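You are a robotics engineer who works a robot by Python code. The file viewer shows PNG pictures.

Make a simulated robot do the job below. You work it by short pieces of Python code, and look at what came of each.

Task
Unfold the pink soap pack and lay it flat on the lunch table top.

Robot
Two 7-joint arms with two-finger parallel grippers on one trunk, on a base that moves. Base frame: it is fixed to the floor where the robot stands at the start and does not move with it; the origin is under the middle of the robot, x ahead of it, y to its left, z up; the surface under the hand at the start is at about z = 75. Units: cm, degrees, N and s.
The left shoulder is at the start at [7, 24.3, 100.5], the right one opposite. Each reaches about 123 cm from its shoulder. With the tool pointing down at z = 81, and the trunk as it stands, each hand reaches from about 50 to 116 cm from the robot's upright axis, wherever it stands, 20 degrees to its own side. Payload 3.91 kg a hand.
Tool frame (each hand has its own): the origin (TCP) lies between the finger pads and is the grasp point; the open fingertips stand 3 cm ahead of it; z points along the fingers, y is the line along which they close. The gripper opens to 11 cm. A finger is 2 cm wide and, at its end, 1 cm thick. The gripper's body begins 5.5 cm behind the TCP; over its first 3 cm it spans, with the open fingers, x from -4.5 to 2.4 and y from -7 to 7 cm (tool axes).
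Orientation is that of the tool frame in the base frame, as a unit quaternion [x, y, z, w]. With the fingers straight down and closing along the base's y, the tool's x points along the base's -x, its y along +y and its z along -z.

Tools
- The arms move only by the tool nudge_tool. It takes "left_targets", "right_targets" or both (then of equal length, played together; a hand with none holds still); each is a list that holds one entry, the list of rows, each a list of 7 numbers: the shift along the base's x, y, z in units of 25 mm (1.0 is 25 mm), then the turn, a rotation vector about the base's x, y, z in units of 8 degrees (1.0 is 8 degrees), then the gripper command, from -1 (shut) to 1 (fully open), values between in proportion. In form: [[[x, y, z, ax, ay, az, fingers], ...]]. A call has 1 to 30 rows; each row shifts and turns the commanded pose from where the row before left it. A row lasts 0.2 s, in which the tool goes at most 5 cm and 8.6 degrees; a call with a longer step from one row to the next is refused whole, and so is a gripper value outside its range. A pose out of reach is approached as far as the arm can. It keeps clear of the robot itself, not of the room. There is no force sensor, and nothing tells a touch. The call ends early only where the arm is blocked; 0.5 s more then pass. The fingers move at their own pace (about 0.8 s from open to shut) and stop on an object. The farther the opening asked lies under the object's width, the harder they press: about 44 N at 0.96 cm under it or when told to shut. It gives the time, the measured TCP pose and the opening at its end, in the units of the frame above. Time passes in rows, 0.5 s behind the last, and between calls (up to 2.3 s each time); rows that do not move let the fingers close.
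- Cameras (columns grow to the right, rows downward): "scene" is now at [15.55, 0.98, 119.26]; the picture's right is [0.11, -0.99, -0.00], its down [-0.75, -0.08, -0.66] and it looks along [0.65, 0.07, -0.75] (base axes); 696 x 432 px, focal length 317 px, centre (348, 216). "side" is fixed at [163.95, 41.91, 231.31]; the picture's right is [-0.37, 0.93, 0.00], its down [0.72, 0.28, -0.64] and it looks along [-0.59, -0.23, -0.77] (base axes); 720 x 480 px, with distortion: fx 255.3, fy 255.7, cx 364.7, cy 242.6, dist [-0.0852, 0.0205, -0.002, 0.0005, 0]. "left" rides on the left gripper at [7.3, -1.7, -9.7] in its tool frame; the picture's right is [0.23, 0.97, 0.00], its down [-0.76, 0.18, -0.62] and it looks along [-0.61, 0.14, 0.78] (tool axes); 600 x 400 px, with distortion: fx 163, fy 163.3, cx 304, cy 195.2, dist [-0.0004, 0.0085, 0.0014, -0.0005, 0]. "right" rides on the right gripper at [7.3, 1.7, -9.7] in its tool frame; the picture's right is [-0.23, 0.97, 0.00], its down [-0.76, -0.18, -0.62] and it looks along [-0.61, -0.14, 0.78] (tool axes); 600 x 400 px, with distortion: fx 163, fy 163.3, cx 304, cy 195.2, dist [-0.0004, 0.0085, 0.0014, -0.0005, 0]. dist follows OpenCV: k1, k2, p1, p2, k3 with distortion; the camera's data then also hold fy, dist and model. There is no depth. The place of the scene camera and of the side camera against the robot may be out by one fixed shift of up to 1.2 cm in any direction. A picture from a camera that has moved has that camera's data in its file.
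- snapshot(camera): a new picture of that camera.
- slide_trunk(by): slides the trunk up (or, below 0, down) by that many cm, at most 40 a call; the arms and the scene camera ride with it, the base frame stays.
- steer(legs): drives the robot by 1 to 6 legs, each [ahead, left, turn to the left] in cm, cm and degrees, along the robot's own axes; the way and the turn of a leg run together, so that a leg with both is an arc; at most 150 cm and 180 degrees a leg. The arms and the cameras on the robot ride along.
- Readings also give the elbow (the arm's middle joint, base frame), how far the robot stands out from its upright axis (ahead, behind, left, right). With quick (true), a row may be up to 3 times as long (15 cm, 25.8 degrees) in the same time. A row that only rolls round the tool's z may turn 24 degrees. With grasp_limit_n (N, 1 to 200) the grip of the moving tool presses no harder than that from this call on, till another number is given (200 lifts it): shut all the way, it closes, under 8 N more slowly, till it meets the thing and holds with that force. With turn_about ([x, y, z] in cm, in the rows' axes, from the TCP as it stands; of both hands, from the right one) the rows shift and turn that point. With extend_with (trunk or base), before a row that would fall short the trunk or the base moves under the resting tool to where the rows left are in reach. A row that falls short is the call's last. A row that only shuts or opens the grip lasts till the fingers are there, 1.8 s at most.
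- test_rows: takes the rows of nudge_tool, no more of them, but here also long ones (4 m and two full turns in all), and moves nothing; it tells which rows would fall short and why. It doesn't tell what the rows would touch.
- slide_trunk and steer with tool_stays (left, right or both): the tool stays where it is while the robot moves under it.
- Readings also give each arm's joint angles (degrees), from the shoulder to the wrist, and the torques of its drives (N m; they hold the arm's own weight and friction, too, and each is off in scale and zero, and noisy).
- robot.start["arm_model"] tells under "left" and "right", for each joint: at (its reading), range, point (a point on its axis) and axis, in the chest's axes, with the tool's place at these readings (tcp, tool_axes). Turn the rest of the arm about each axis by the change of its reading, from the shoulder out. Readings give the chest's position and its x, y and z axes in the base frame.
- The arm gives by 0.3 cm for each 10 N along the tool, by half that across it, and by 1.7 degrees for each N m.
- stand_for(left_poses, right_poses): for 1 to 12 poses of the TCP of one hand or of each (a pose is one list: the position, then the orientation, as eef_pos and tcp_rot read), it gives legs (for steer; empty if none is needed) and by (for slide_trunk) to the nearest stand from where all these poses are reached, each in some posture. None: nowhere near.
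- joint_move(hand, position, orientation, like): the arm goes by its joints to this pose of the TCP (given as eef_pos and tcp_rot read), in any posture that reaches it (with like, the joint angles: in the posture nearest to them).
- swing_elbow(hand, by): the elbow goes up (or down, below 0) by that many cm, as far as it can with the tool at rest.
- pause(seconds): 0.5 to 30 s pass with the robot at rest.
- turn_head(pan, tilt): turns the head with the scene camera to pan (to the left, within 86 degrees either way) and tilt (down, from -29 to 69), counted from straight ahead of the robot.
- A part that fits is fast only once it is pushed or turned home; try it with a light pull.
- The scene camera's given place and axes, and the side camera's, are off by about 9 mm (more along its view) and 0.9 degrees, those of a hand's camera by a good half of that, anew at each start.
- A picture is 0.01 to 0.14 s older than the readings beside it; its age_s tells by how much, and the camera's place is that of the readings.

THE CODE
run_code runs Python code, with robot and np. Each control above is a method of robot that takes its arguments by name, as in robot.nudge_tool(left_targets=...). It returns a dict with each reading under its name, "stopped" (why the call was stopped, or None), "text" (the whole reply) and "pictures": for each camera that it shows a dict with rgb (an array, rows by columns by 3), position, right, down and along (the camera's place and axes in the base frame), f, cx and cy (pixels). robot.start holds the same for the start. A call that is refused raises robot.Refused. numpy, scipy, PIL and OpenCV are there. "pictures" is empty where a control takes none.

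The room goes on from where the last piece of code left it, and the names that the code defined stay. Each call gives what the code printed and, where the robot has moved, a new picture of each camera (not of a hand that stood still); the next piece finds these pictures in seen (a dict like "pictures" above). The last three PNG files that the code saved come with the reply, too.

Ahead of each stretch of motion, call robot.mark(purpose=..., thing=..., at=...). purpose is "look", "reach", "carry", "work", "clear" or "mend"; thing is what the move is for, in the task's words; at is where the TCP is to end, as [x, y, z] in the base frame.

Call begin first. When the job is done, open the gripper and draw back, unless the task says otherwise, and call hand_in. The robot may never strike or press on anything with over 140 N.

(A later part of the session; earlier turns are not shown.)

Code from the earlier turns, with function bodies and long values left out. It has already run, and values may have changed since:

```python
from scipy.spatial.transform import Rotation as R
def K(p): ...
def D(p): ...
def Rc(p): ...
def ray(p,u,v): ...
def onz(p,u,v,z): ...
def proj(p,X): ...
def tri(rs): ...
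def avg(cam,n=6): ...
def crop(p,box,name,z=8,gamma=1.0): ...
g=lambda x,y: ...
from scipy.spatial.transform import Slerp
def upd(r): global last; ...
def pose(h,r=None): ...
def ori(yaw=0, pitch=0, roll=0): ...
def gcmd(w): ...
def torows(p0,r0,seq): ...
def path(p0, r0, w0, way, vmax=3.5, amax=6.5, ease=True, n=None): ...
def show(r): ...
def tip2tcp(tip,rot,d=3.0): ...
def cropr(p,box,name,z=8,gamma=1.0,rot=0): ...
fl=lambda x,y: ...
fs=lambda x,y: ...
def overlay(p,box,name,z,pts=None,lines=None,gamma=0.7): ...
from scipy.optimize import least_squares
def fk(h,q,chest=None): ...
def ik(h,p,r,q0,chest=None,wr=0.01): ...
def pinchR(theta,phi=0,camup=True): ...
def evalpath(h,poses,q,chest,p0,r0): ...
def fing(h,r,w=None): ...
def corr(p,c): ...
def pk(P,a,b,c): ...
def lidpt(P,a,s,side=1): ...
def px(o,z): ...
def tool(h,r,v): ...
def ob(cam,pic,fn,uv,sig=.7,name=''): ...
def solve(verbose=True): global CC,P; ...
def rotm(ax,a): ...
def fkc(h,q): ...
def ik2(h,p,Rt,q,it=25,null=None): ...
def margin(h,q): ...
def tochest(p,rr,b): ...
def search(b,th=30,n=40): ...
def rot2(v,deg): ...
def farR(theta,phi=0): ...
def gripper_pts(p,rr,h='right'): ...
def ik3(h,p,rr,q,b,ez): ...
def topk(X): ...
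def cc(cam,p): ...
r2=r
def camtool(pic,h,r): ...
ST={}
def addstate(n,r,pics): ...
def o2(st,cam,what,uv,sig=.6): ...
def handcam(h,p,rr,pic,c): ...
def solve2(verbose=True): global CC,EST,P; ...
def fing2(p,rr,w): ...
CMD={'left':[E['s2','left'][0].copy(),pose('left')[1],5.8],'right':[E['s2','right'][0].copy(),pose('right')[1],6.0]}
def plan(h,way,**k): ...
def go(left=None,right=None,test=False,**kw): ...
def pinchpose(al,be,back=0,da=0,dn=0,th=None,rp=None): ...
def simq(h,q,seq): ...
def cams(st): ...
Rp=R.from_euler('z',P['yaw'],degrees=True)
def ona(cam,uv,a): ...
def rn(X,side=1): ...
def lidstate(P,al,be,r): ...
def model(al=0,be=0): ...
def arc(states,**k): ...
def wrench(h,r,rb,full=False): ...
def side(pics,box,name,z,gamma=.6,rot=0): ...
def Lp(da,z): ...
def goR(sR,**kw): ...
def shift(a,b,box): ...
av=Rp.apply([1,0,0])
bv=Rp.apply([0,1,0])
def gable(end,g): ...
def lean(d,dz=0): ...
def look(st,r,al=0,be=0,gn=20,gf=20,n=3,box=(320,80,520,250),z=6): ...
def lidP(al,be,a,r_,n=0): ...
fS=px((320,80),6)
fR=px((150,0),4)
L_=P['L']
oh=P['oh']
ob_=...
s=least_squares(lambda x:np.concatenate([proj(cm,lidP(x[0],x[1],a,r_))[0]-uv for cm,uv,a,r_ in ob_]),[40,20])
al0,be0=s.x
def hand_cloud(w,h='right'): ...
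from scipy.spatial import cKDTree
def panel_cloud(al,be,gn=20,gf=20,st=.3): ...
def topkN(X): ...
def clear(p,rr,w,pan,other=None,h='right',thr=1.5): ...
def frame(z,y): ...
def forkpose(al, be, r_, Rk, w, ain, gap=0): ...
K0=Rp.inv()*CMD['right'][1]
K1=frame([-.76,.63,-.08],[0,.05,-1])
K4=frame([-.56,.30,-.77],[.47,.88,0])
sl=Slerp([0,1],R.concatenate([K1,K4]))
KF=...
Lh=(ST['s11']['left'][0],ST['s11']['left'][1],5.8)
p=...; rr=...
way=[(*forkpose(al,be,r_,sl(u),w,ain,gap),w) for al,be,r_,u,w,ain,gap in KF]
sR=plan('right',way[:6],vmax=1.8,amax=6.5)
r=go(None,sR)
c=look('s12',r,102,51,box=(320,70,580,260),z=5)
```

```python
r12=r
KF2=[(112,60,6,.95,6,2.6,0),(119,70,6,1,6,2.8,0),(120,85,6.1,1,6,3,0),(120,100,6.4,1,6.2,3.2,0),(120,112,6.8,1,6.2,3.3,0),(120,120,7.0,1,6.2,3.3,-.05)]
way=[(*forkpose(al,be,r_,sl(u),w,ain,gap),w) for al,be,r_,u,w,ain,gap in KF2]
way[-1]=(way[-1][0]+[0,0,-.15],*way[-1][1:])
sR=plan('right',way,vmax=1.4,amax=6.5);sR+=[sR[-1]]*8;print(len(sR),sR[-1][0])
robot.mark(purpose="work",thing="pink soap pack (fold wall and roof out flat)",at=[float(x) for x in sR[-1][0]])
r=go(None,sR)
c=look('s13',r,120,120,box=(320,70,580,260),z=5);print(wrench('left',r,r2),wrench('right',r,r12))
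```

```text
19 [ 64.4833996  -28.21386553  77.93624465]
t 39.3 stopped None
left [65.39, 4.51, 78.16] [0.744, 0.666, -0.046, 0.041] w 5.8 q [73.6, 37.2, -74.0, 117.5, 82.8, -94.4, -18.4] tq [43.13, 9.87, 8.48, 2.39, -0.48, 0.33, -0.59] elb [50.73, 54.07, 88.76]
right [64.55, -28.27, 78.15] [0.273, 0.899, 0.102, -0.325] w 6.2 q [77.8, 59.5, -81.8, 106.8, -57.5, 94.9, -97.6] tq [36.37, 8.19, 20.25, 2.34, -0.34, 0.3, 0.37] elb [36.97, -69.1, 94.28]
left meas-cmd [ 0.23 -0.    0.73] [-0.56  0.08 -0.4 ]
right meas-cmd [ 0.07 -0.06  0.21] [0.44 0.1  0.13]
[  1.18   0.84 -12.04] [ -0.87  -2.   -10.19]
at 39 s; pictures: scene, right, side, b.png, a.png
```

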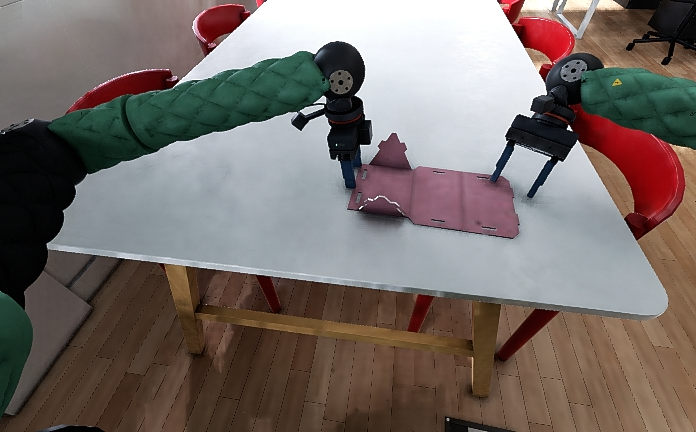

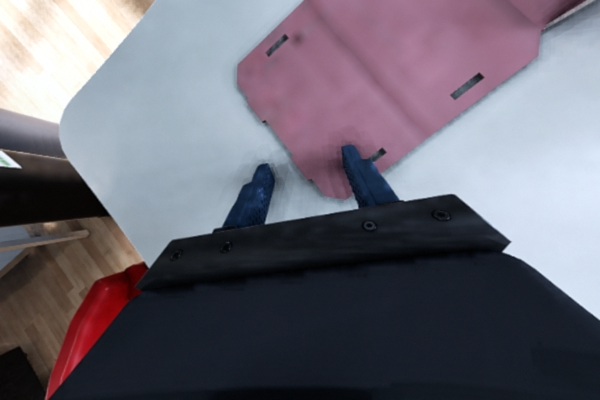

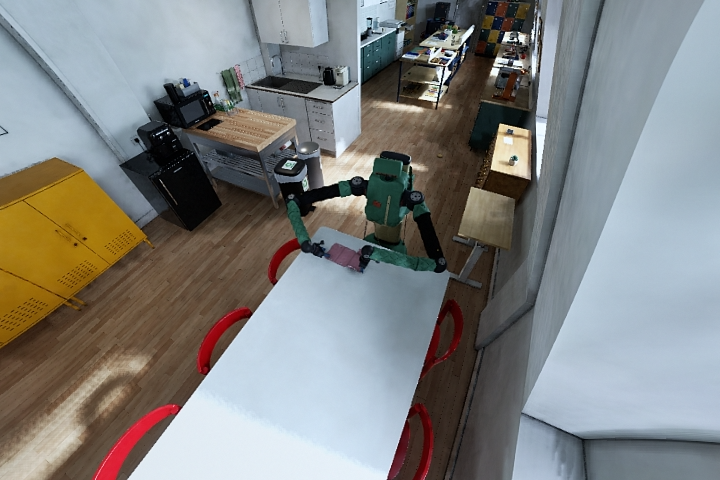

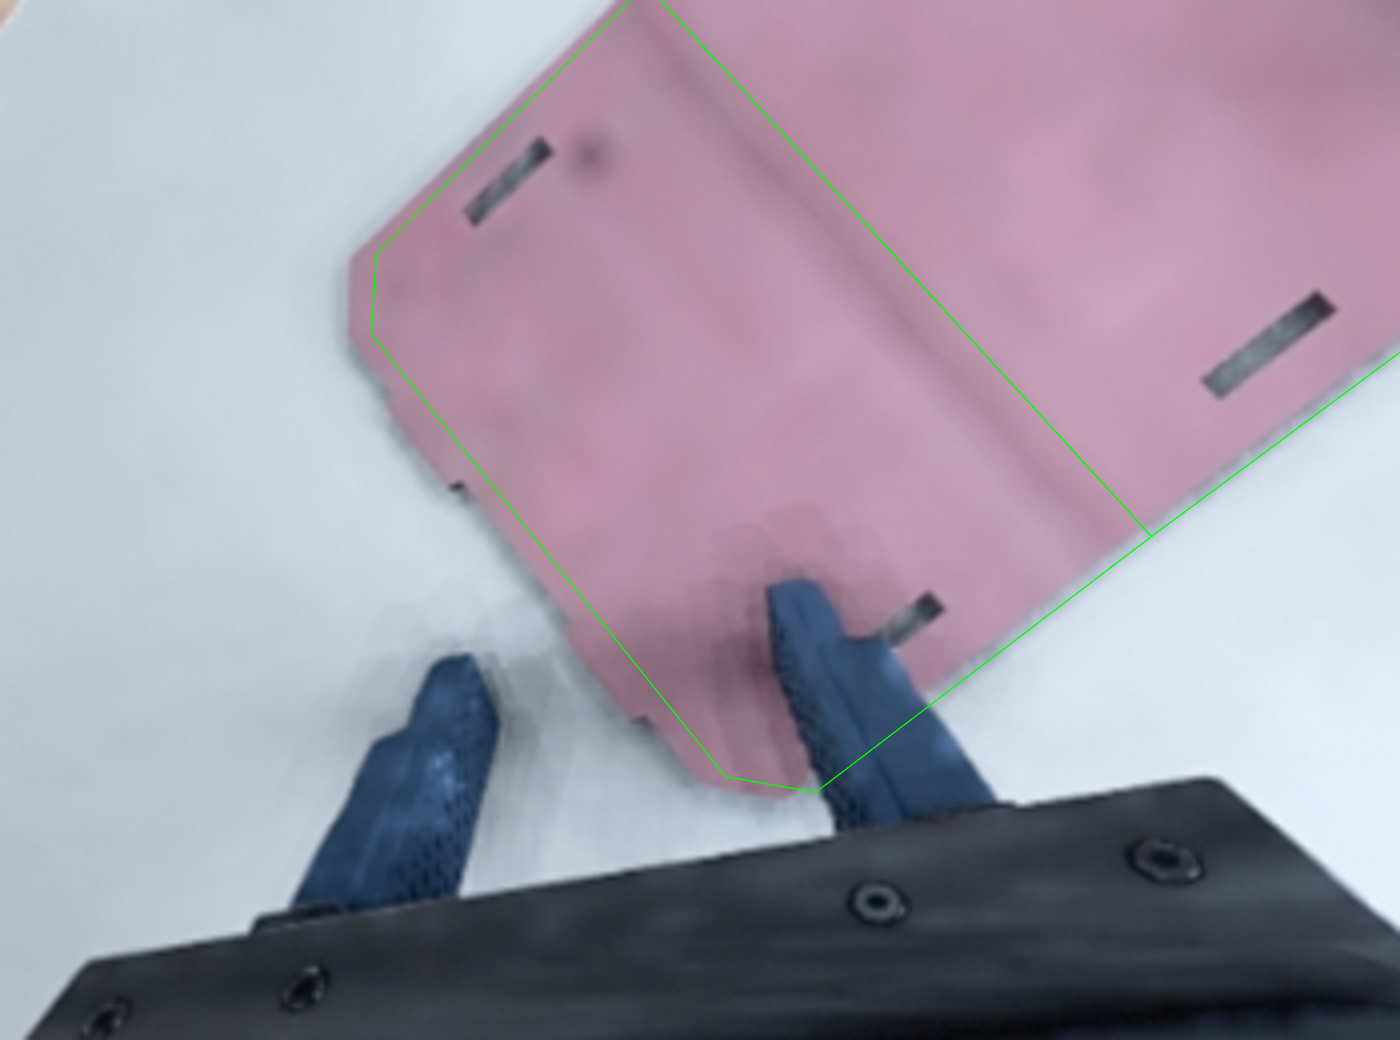

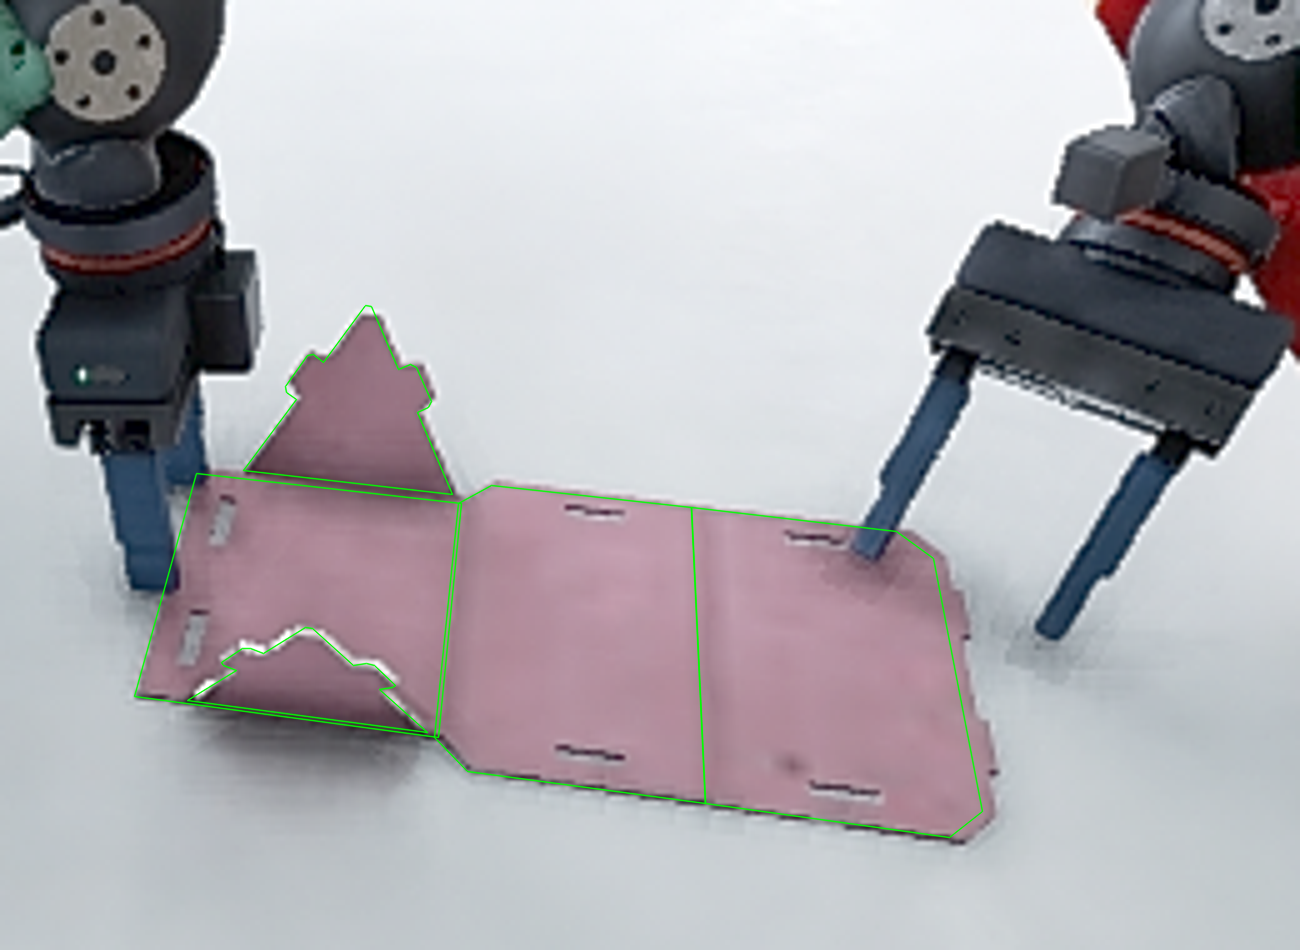

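```python
r13=r
p0,r0,_=CMD['right'];rU=Rp*frame([-.3,.25,-.92],[.3,.95,0])
way=[(p0+bv*.5+[0,0,3.5],r0,6.2),(p0+bv*2.2+[0,0,8],r0,6.2),(p0+bv*6-av*1+[0,0,13],rU,6.2)]
sR=plan('right',way,vmax=2,amax=6.5);print(len(sR))
robot.mark(purpose="clear",thing="pink soap pack (let go of the roof)",at=[float(x) for x in sR[-1][0]])
r=go(None,sR)
c=look('s14',r,100,97,box=(320,70,580,260),z=5);print(wrench('left',r,r2))
```

```text
9
t 41.6 stopped None
left [65.4, 4.52, 78.16] [0.743, 0.666, -0.045, 0.041] w 5.8 q [73.8, 37.2, -73.9, 117.6, 83.0, -94.5, -18.3] tq [43.88, 8.94, 7.67, 3.21, -0.66, 0.48, -0.62] elb [50.83, 54.42, 88.35]
right [64.04, -22.32, 91.11] [0.211, 0.957, 0.107, -0.166] w 6.17 q [88.5, 56.6, -77.7, 115.2, -64.2, 94.0, -93.6] tq [38.94, 0.99, 21.75, 0.21, 0.59, -0.38, 0.18] elb [39.82, -67.55, 99.91]
left meas-cmd [0.24 0.01 0.73] [-0.49 -0.   -0.32]
right meas-cmd [-0.07 -0.18  0.17] [-0.23 -0.07  0.19]
[  1.74   0.13 -11.97]
at 42 s; pictures: scene, right, side, b.png, a.png
```

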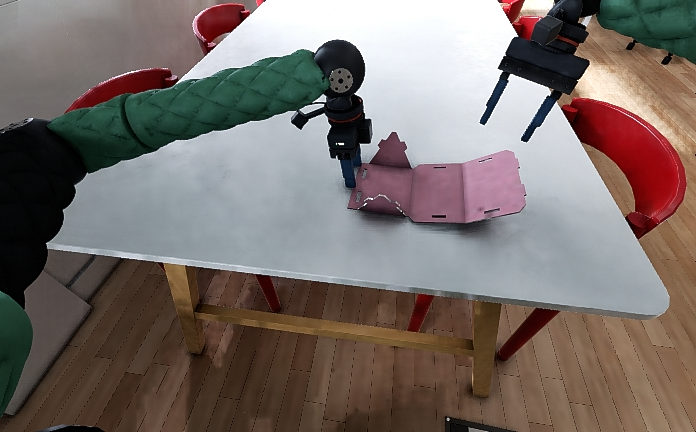

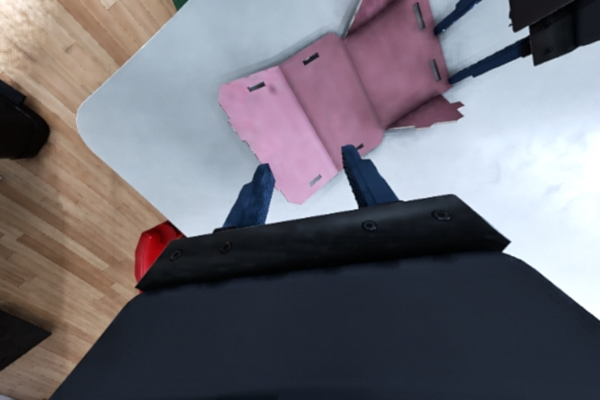

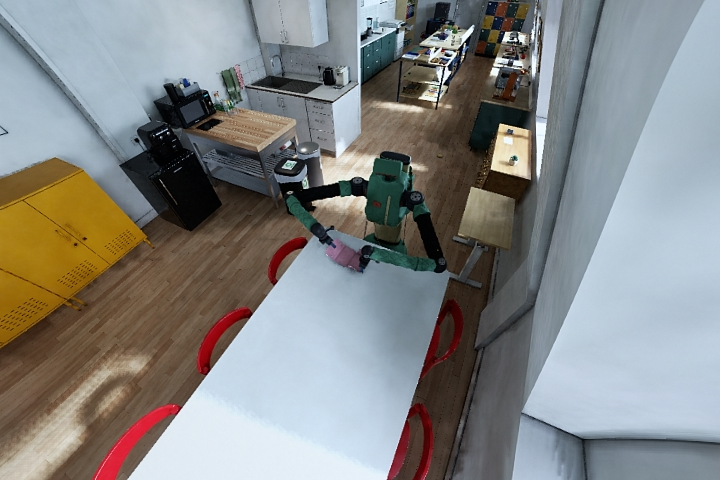

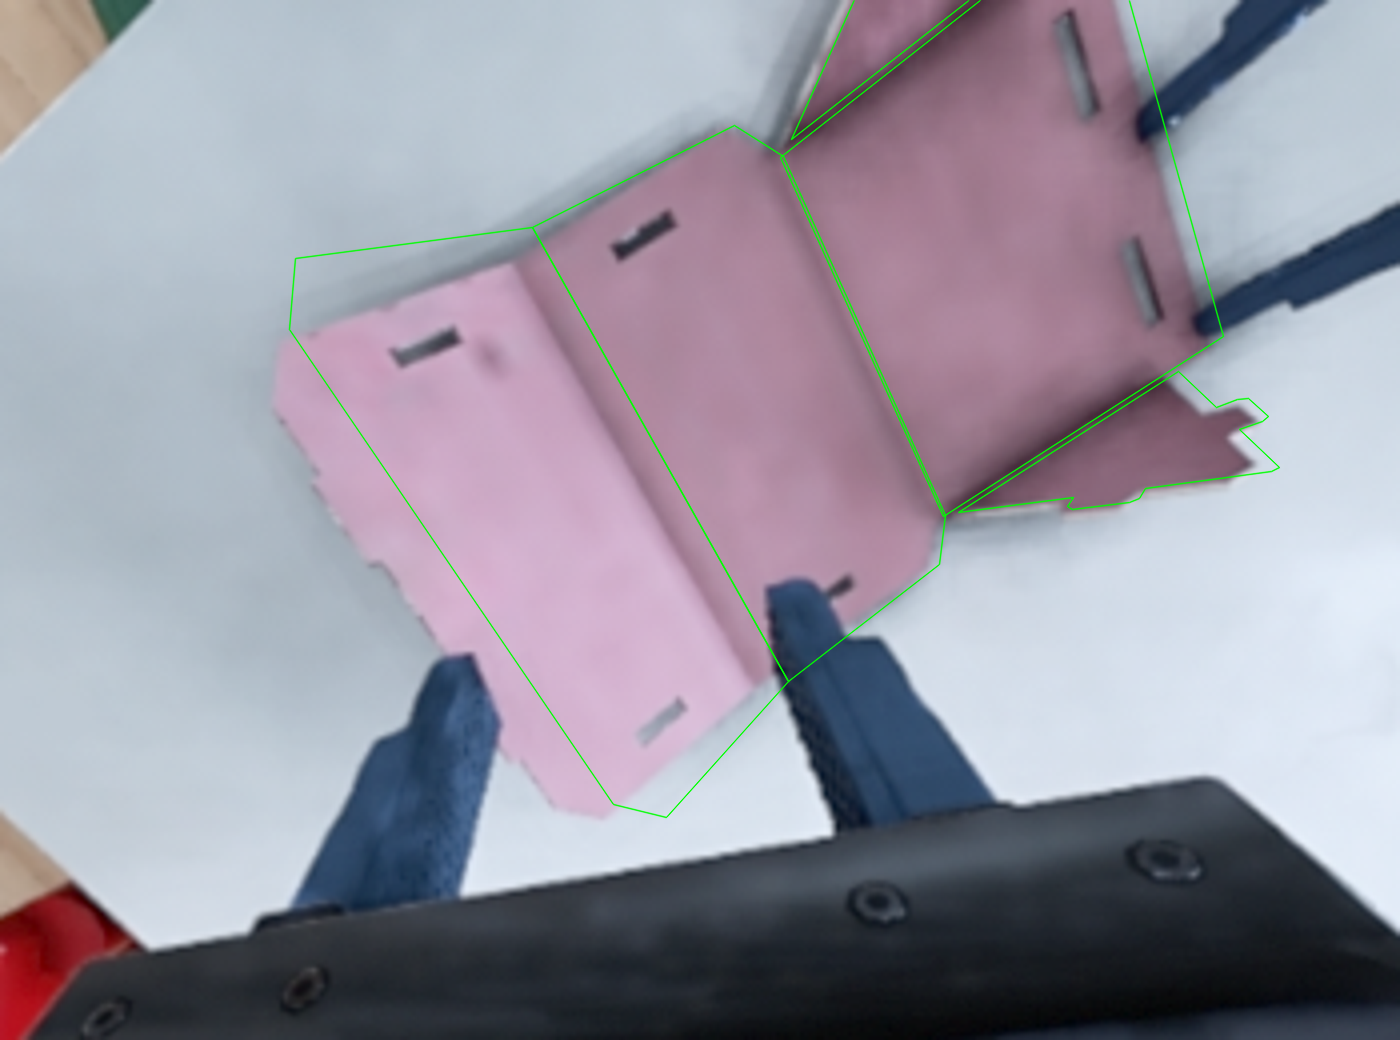

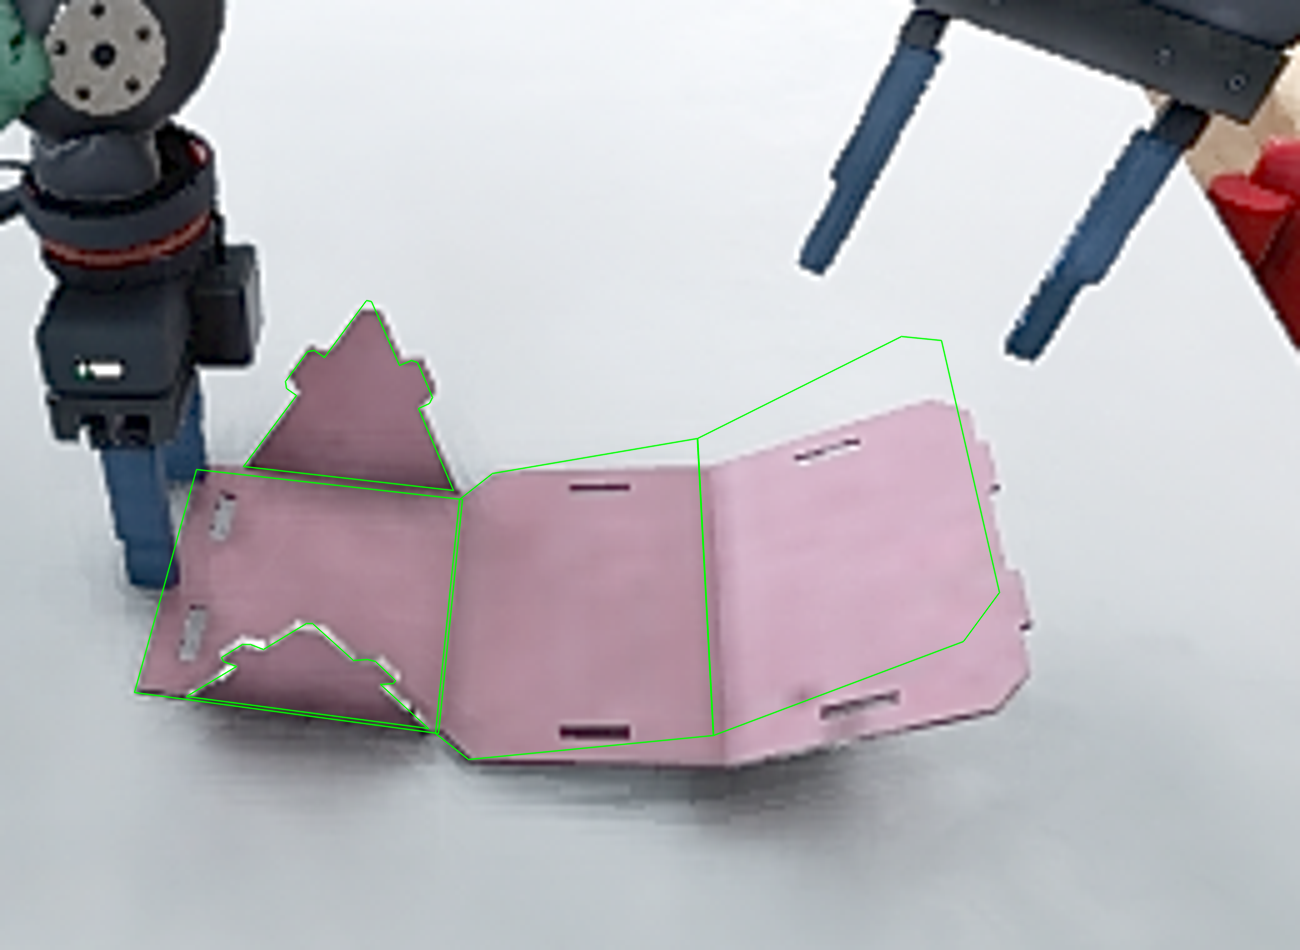

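```python
r14=r
G=dict(b1=-4.95,Sw=10.05,Sl=9.85,ch=1.4,hg=8.0,L=P['L'],oh=P['oh'],be=P['W']+P['led'])
def sheet(f1,f2,fn,ff,G=None):
    # points in the base panel's frame (mid-plane c=0); folds >0: toward the inside (up)
    G=G or globals()['G'];L,oh=G['L'],G['oh'];d=lambda a:np.array([0,-np.cos(np.radians(a)),np.sin(np.radians(a))]);A=lambda a:np.array([a,0,0.])
    h1=np.array([0,G['b1'],0]);h2=h1+G['Sw']*d(f1);e=h2+G['Sl']*d(f1+f2);w=h1+G['ch']*d(f1);m=e-G['ch']*d(f1+f2);o=np.array([0,G['be'],0])
    F=dict(oN=o,oF=o+A(L),h1N=h1,h1F=h1+A(L),wN=w+A(-oh),wF=w+A(L+oh),h2N=h2+A(-oh),h2F=h2+A(L+oh),mN=m+A(-oh),mF=m+A(L+oh),eN=e,eF=e+A(L))
    for nm,s,a0,g in(('N',-1,0,fn),('F',1,L,ff)):
        u=np.array([s*np.cos(np.radians(g)),0,np.sin(np.radians(g))]);B=np.array([0,1.,0])
        F['g'+nm]=A(a0)+G['hg']*u;F['g'+nm+'l']=A(a0)+4.65*B;F['g'+nm+'r']=A(a0)-4.65*B
    return F
LINES=[['oN','oF','h1F','h1N','oN'],['h1N','wN','h2N','h2F','wF','h1F'],['h2N','mN','eN','eF','mF','h2F'],['gNl','gN','gNr'],['gFl','gF','gFr']]
def world(F,T): return {k:T[0]+T[1].apply(v) for k,v in F.items()}
def lines(F,T): W=world(F,T);return [[W[k] for k in l] for l in LINES]
T0=(pk(P,0,0,.13),Rp)
c13=cams('s13');c14=cams('s14');fS=px((320,70),5)
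o13=[('scene',fS,dict(oN=(137,696),wN=(470,771),mN=(965,841),eN=(997,817),wF=(496,483),eF=(948,560),gF=(370,315),gN=(306,627))),('right',fR,dict(mN=(351,258),eN=(348,335),eF=(705,785),mF=(783,797)))]
o14=[('scene',fS,dict(oN=(136,692),wN=(470,762),h2N=(725,766),mN=(996,712),eN=(1030,676),mF=(932,401),eF=(968,412),h2F=(708,467),gF=(372,311),gN=(308,624))),('right',fR,dict(h2N=(512,264),mN=(281,343),eN=(274,408),eF=(556,806),mF=(607,818),h2F=(757,685),gF=(1252,465)))]
def res(x):
    g=dict(G,Sw=x[0],Sl=x[1],ch=x[2],hg=x[3]);e=[];T=(T0[0]+Rp.apply([x[8],x[9],0]),Rp)
    for cs,os_,F in((c13,o13,sheet(0,0,x[6],x[7],g)),(c14,o14,sheet(x[4],x[5],x[6],x[7],g))):
        W=world(F,T)
        for cam,f,d in os_:
            for k,uv in d.items():e.append(proj(cs[cam],W[k])[0]-f(*uv))
    return np.concatenate(e)
s=least_squares(res,[10,9.85,1.4,8,10,18,70,70,0,0],loss='soft_l1');print(s.x.round(2),np.abs(s.fun).max().round(1),s.fun.std().round(2))
G.update(Sw=s.x[0],Sl=s.x[1],ch=s.x[2],hg=s.x[3]);f1,f2,fn,ff=s.x[4:8];T0=(T0[0]+Rp.apply([s.x[8],s.x[9],0]),Rp)
overlay(c14['scene'],(320,70,580,260),'a.png',5,lines=lines(sheet(f1,f2,fn,ff),T0))
```

```text
[10.03  9.74  1.24  7.59 11.19 20.45 72.5  69.39 -0.19 -0.09] 1.7 0.61
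at 42 s; pictures: a.png
```

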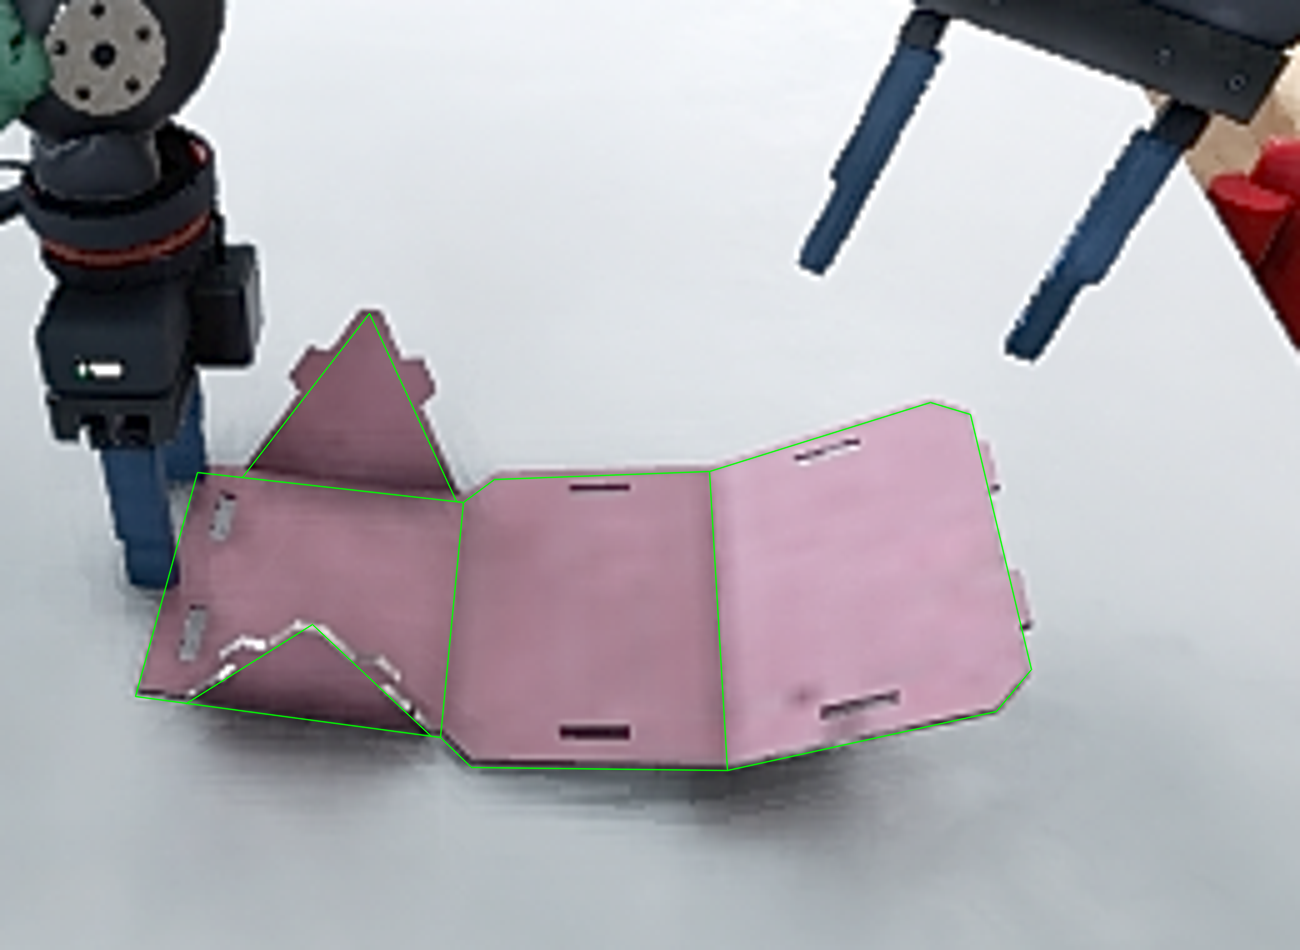

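```python
AM_=P['L']/2
def lidgrip(T,f1,f2,r_,dn=0):
    F=sheet(f1,f2,70,70);h2=(F['h2N']+F['h2F'])/2;ph=np.radians(f1+f2);d=np.array([0,-np.cos(ph),np.sin(ph)]);n=np.array([0,np.sin(ph),np.cos(ph)])
    rr=T[1]*frame(-d,n);return tip2tcp(T[0]+T[1].apply(h2+r_*d+dn*n),rr),rr
def basegrip(T,b_,dn=0):
    rr=T[1]*frame([0,-1,0],[0,0,-1]);return tip2tcp(T[0]+T[1].apply([AM_,b_,dn]),rr),rr
def cloud(T,f1,f2,fn,ff,st=.35):
    W=world(sheet(f1,f2,fn,ff),T);out={}
    def quad(a,b,c,d):
        u,v=np.meshgrid(np.linspace(0,1,48),np.linspace(0,1,32));u=u.ravel()[:,None];v=v.ravel()[:,None];return topkN((1-v)*((1-u)*W[a]+u*W[b])+v*((1-u)*W[d]+u*W[c]))
    return dict(base=quad('oN','oF','h1F','h1N'),wall=quad('wN','wF','h2F','h2N'),lid=np.r_[quad('h2N','h2F','mF','mN'),quad('mN','mF','eF','eN')],gN=quad('gNl','gNr','gN','gN'),gF=quad('gFl','gFr','gF','gF'))
CMD['right'][0]=CMD['right'][0]+[0,-.08,.18]
RG=6.2
pg,rg=lidgrip(T0,f1,f2,RG);pp,_=lidgrip(T0,f1,f2,12.0,.2);pw,_=lidgrip(T0,f1,f2,13,3.2)
rm=Slerp([0,1],R.concatenate([CMD['right'][1],rg]))(.7)
sR=plan('right',[(pw,rm,4),(pp,rg,3)],vmax=2.5,amax=7)+path(pp,rg,3,[(pg,rg,2)],vmax=1.6)+[(pg,rg,0)]
pan=cloud(T0,f1,f2,fn,ff)
for p,rr,w in sR:print(p.round(1),clear(p,rr,w,pan))
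print(simq('right',r['right_joint angles'],sR));go(None,sR,test=True)
```

```text
[ 63.5 -23.   90.8] {}
[ 62.9 -23.9  90.4] {}
[ 62.1 -24.9  90. ] {}
[ 61.3 -26.   89.5] {}
[ 60.4 -27.1  89. ] {}
[ 59.5 -28.3  88.5] {}
[ 58.9 -29.2  87.8] {}
[ 58.9 -29.4  86.8] {}
[ 58.9 -29.6  85.9] {}
[ 58.9 -29.8  85. ] {}
[ 58.9 -29.   84.5] {}
[ 59.1 -28.   83.8] {'f+/lid': 1.4, 'f-/lid': 1.2}
[ 59.2 -26.8  83.1] {'f+/lid': 1.3, 'f-/lid': 1.1}
[ 59.3 -25.8  82.4] {'f+/lid': 1.1, 'f-/lid': 1.1}
[ 59.4 -25.   81.8] {'f+/lid': 1.0, 'f-/lid': 1.0}
[ 59.4 -25.   81.8] {'f+/lid': 0.0, 'f-/lid': 0.0}
(array([  64.,   76.,  -73.,  126.,  -54.,   44., -146.]), array([ 22. , -76.1,  94.8]))
16 every row is in reach
at 42 s; pictures: scene, side
```

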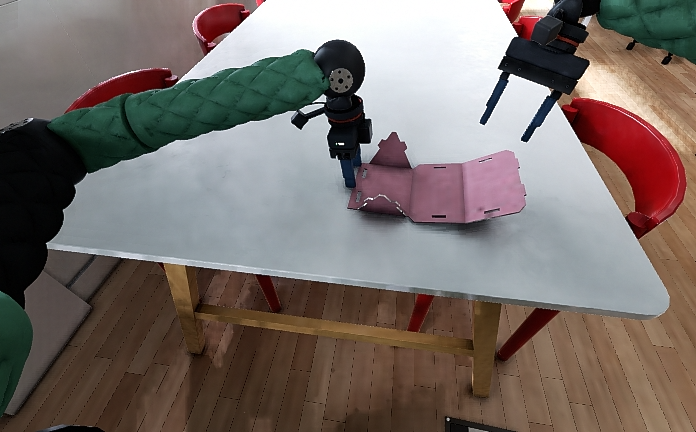

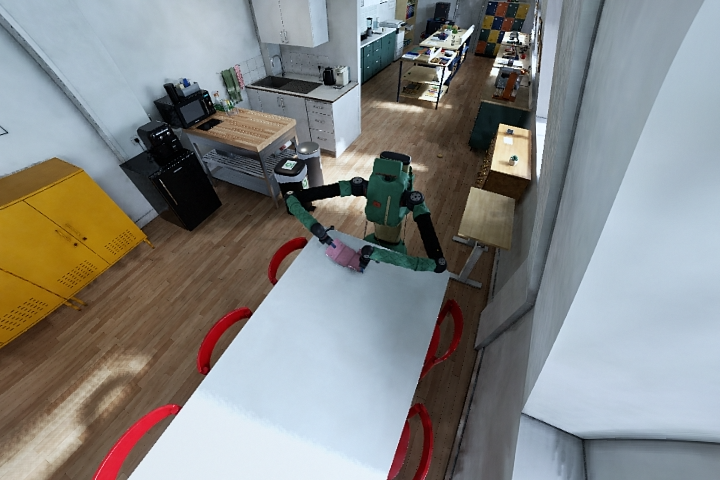

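```python
FL=R.from_rotvec([0,0,np.pi])
def Twall(bc,tilt,f1):
    # sheet pose from the wall's middle (b,c in pack frame), the wall's rise toward the right, and fold f1
    Rb=Rp*R.from_euler('x',-(tilt-f1),degrees=True);F=sheet(f1,0,70,70);m=(F['h1N']+F['h1F']+F['h2N']+F['h2F'])/4
    return (pk(P,AM_,*bc)-Rb.apply(m),Rb)
def rgrip(T,f1,f2,r_=RG,dn=0):
    p,rr=lidgrip(T,f1,f2,r_,dn);return p,rr*FL
pg,rg=rgrip(T0,f1,f2);pp,_=rgrip(T0,f1,f2,12,.2)
rA=Rp*frame([-.05,.45,-.89],[1,0,0]);print(rA.as_matrix().T.round(2))
rB=Slerp([0,1],R.concatenate([rA,rg]))(.65);pB=tip2tcp(pk(P,AM_+.5,-26,11.8),rB);pA=tip2tcp(pk(P,9,-22.5,13.5),rA)
sA=plan('right',[(pA,rA,4),(pB,rB,3.2),(pp,rg,3)],vmax=2.5,amax=8.3,ease=False)+path(pp,rg,3,[(pg,rg,2)],vmax=1.6)+[(pg,rg,0)]
print(len(sA),[ (i,clear(p,rr,w,pan)) for i,(p,rr,w) in enumerate(sA) if clear(p,rr,w,pan)])
q,el=simq('right',r['right_joint angles'],sA);print(q,el)
T1=Twall((-6,18),4,18);T2=Twall((-6,21),0,-23);cur=(pg,rg)
for nm,ps in(('hang',rgrip(T1,18,6)),('bent',rgrip(T2,-23,-23))):
    q,el=simq('right',q,path(*cur,0,[(*ps,0)]));cur=ps;print(nm,q,el,(ps[0]-ps[1].apply([0,0,19])).round())
for flip in(0,1):
    q=r['left_joint angles'];cur=CMD['left'][:2]
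    for nm,ps in(('hang',basegrip(T1,2.8)),('bent',basegrip(T2,2.8)),('level',basegrip(Twall((-8,9),0,0),2.8)),('down',basegrip(Twall((-10,.9),-9,9),2.8))):
        ps=(ps[0],ps[1]*FL if flip else ps[1]);q,el=simq('left',q,path(*cur,0,[(*ps,0)]));cur=ps;print('L',flip,nm,q,el,(ps[0]-ps[1].apply([0,0,19])).round())
go(None,sA,test=True)
```

```text
[[ 0.09  0.89  0.45]
 [ 1.   -0.08 -0.04]
 [-0.    0.45 -0.89]]
26 [(21, {'f+/lid': 1.2, 'f-/lid': 1.4}), (22, {'f+/lid': 1.1, 'f-/lid': 1.3}), (23, {'f+/lid': 1.1, 'f-/lid': 1.1}), (24, {'f+/lid': 1.0, 'f-/lid': 1.0}), (25, {'f+/lid': 0.0, 'f-/lid': 0.0})]
[ 79.  77. -90. 126. -50.  41.  30.] [ 22.5 -76.2  97.9]
hang [ 76.  77. -79. 126. -21.  36.  15.] [ 22.3 -76.3  97.9] [ 58. -41.  98.]
bent [ 49.  72. -64. 124.  24.  43. -34.] [ 23.2 -74.8  89.3] [ 58. -39.  85.]
L 0 hang [ 56.  51. -51. 121. 127. -49.  44.] [38.5 64.5 83.2] [ 65.  25. 100.]
L 0 bent [ 29.  37. -32. 118. 149. -44.  15.] [31.6 55.4 63.8] [65. 24. 84.]
L 0 level [ 38.  46. -46. 118. 134. -44.  24.] [33.6 61.5 71.7] [65. 24. 84.]
L 0 down [ 49.  48. -59. 119. 117. -45.  38.] [37.7 62.3 77.5] [64. 21. 86.]
L 1 hang [  50.   48.  -43.  121.  121.  -53. -132.] [38.5 62.4 78.9] [ 65.  25. 100.]
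L 1 bent [  26.   33.  -27.  118.  141.  -47. -158.] [30.7 52.  60.7] [65. 24. 84.]
L 1 level [  33.   42.  -39.  118.  127.  -49. -151.] [32.4 58.9 67.7] [65. 24. 84.]
L 1 down [  43.   45.  -50.  119.  112.  -50. -139.] [36.5 60.2 73. ] [64. 21. 86.]
26 every row is in reach
at 42 s; pictures: scene, side
```

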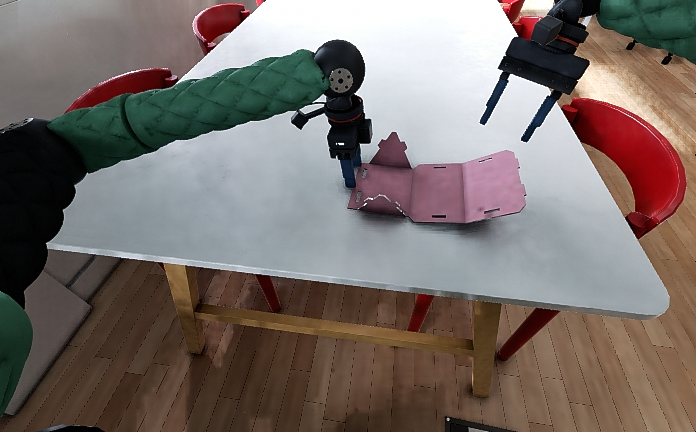

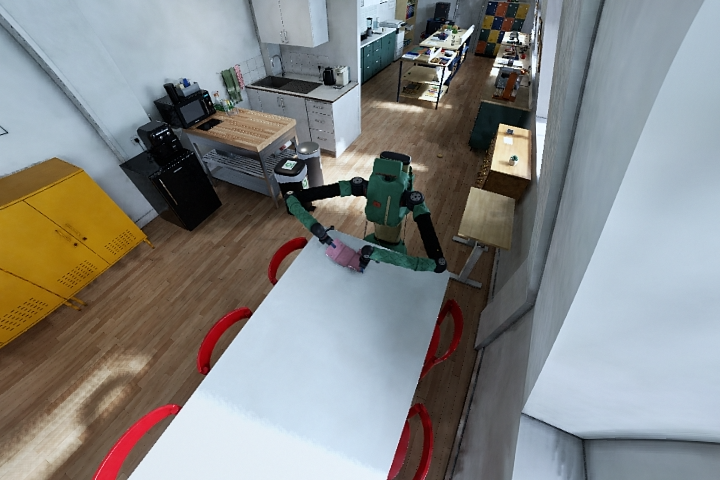

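```python
robot.mark(purpose="reach",thing="pink soap pack (roof edge)",at=[float(x) for x in pg])
r=go(None,sA,grasp_limit_n=15)
def look2(st,r,T,f,box=(250,20,620,260),z=4,n=3):
    pics={h:avg(h,n) for h in('left','right','scene')};addstate(st,r,pics);c=cams(st);ls=lines(sheet(*f),T)
    overlay(c['scene'],box,'a.png',z,lines=ls,gamma=.6)
    overlay(c['right'],(100,0,500,260),'b.png',3,lines=ls);overlay(c['left'],(100,0,500,260),'c.png',3,lines=ls)
    return c
c=look2('s15',r,T0,(f1,f2,fn,ff))
```

```text
t 48.5 stopped None
left [65.41, 4.53, 78.16] [0.742, 0.668, -0.045, 0.041] w 5.8 q [73.7, 37.3, -73.9, 117.4, 82.9, -94.4, -18.4] tq [42.55, 8.66, 8.28, 3.34, -0.32, 0.55, -0.61] elb [50.86, 53.99, 88.28]
right [59.5, -24.87, 81.82] [0.873, -0.045, 0.024, -0.486] w 0.21 q [79.7, 77.4, -88.4, 126.9, -50.9, 41.5, 32.2] tq [26.17, 4.98, 21.74, 3.06, 0.62, -0.86, 0.17] elb [22.2, -76.19, 97.6]
left meas-cmd [0.25 0.02 0.73] [-0.48  0.01 -0.07]
right meas-cmd [ 0.14  0.15 -0.02] [-0.14  0.12  0.05]
at 49 s; pictures: scene, right, side, a.png, b.png, c.png
```

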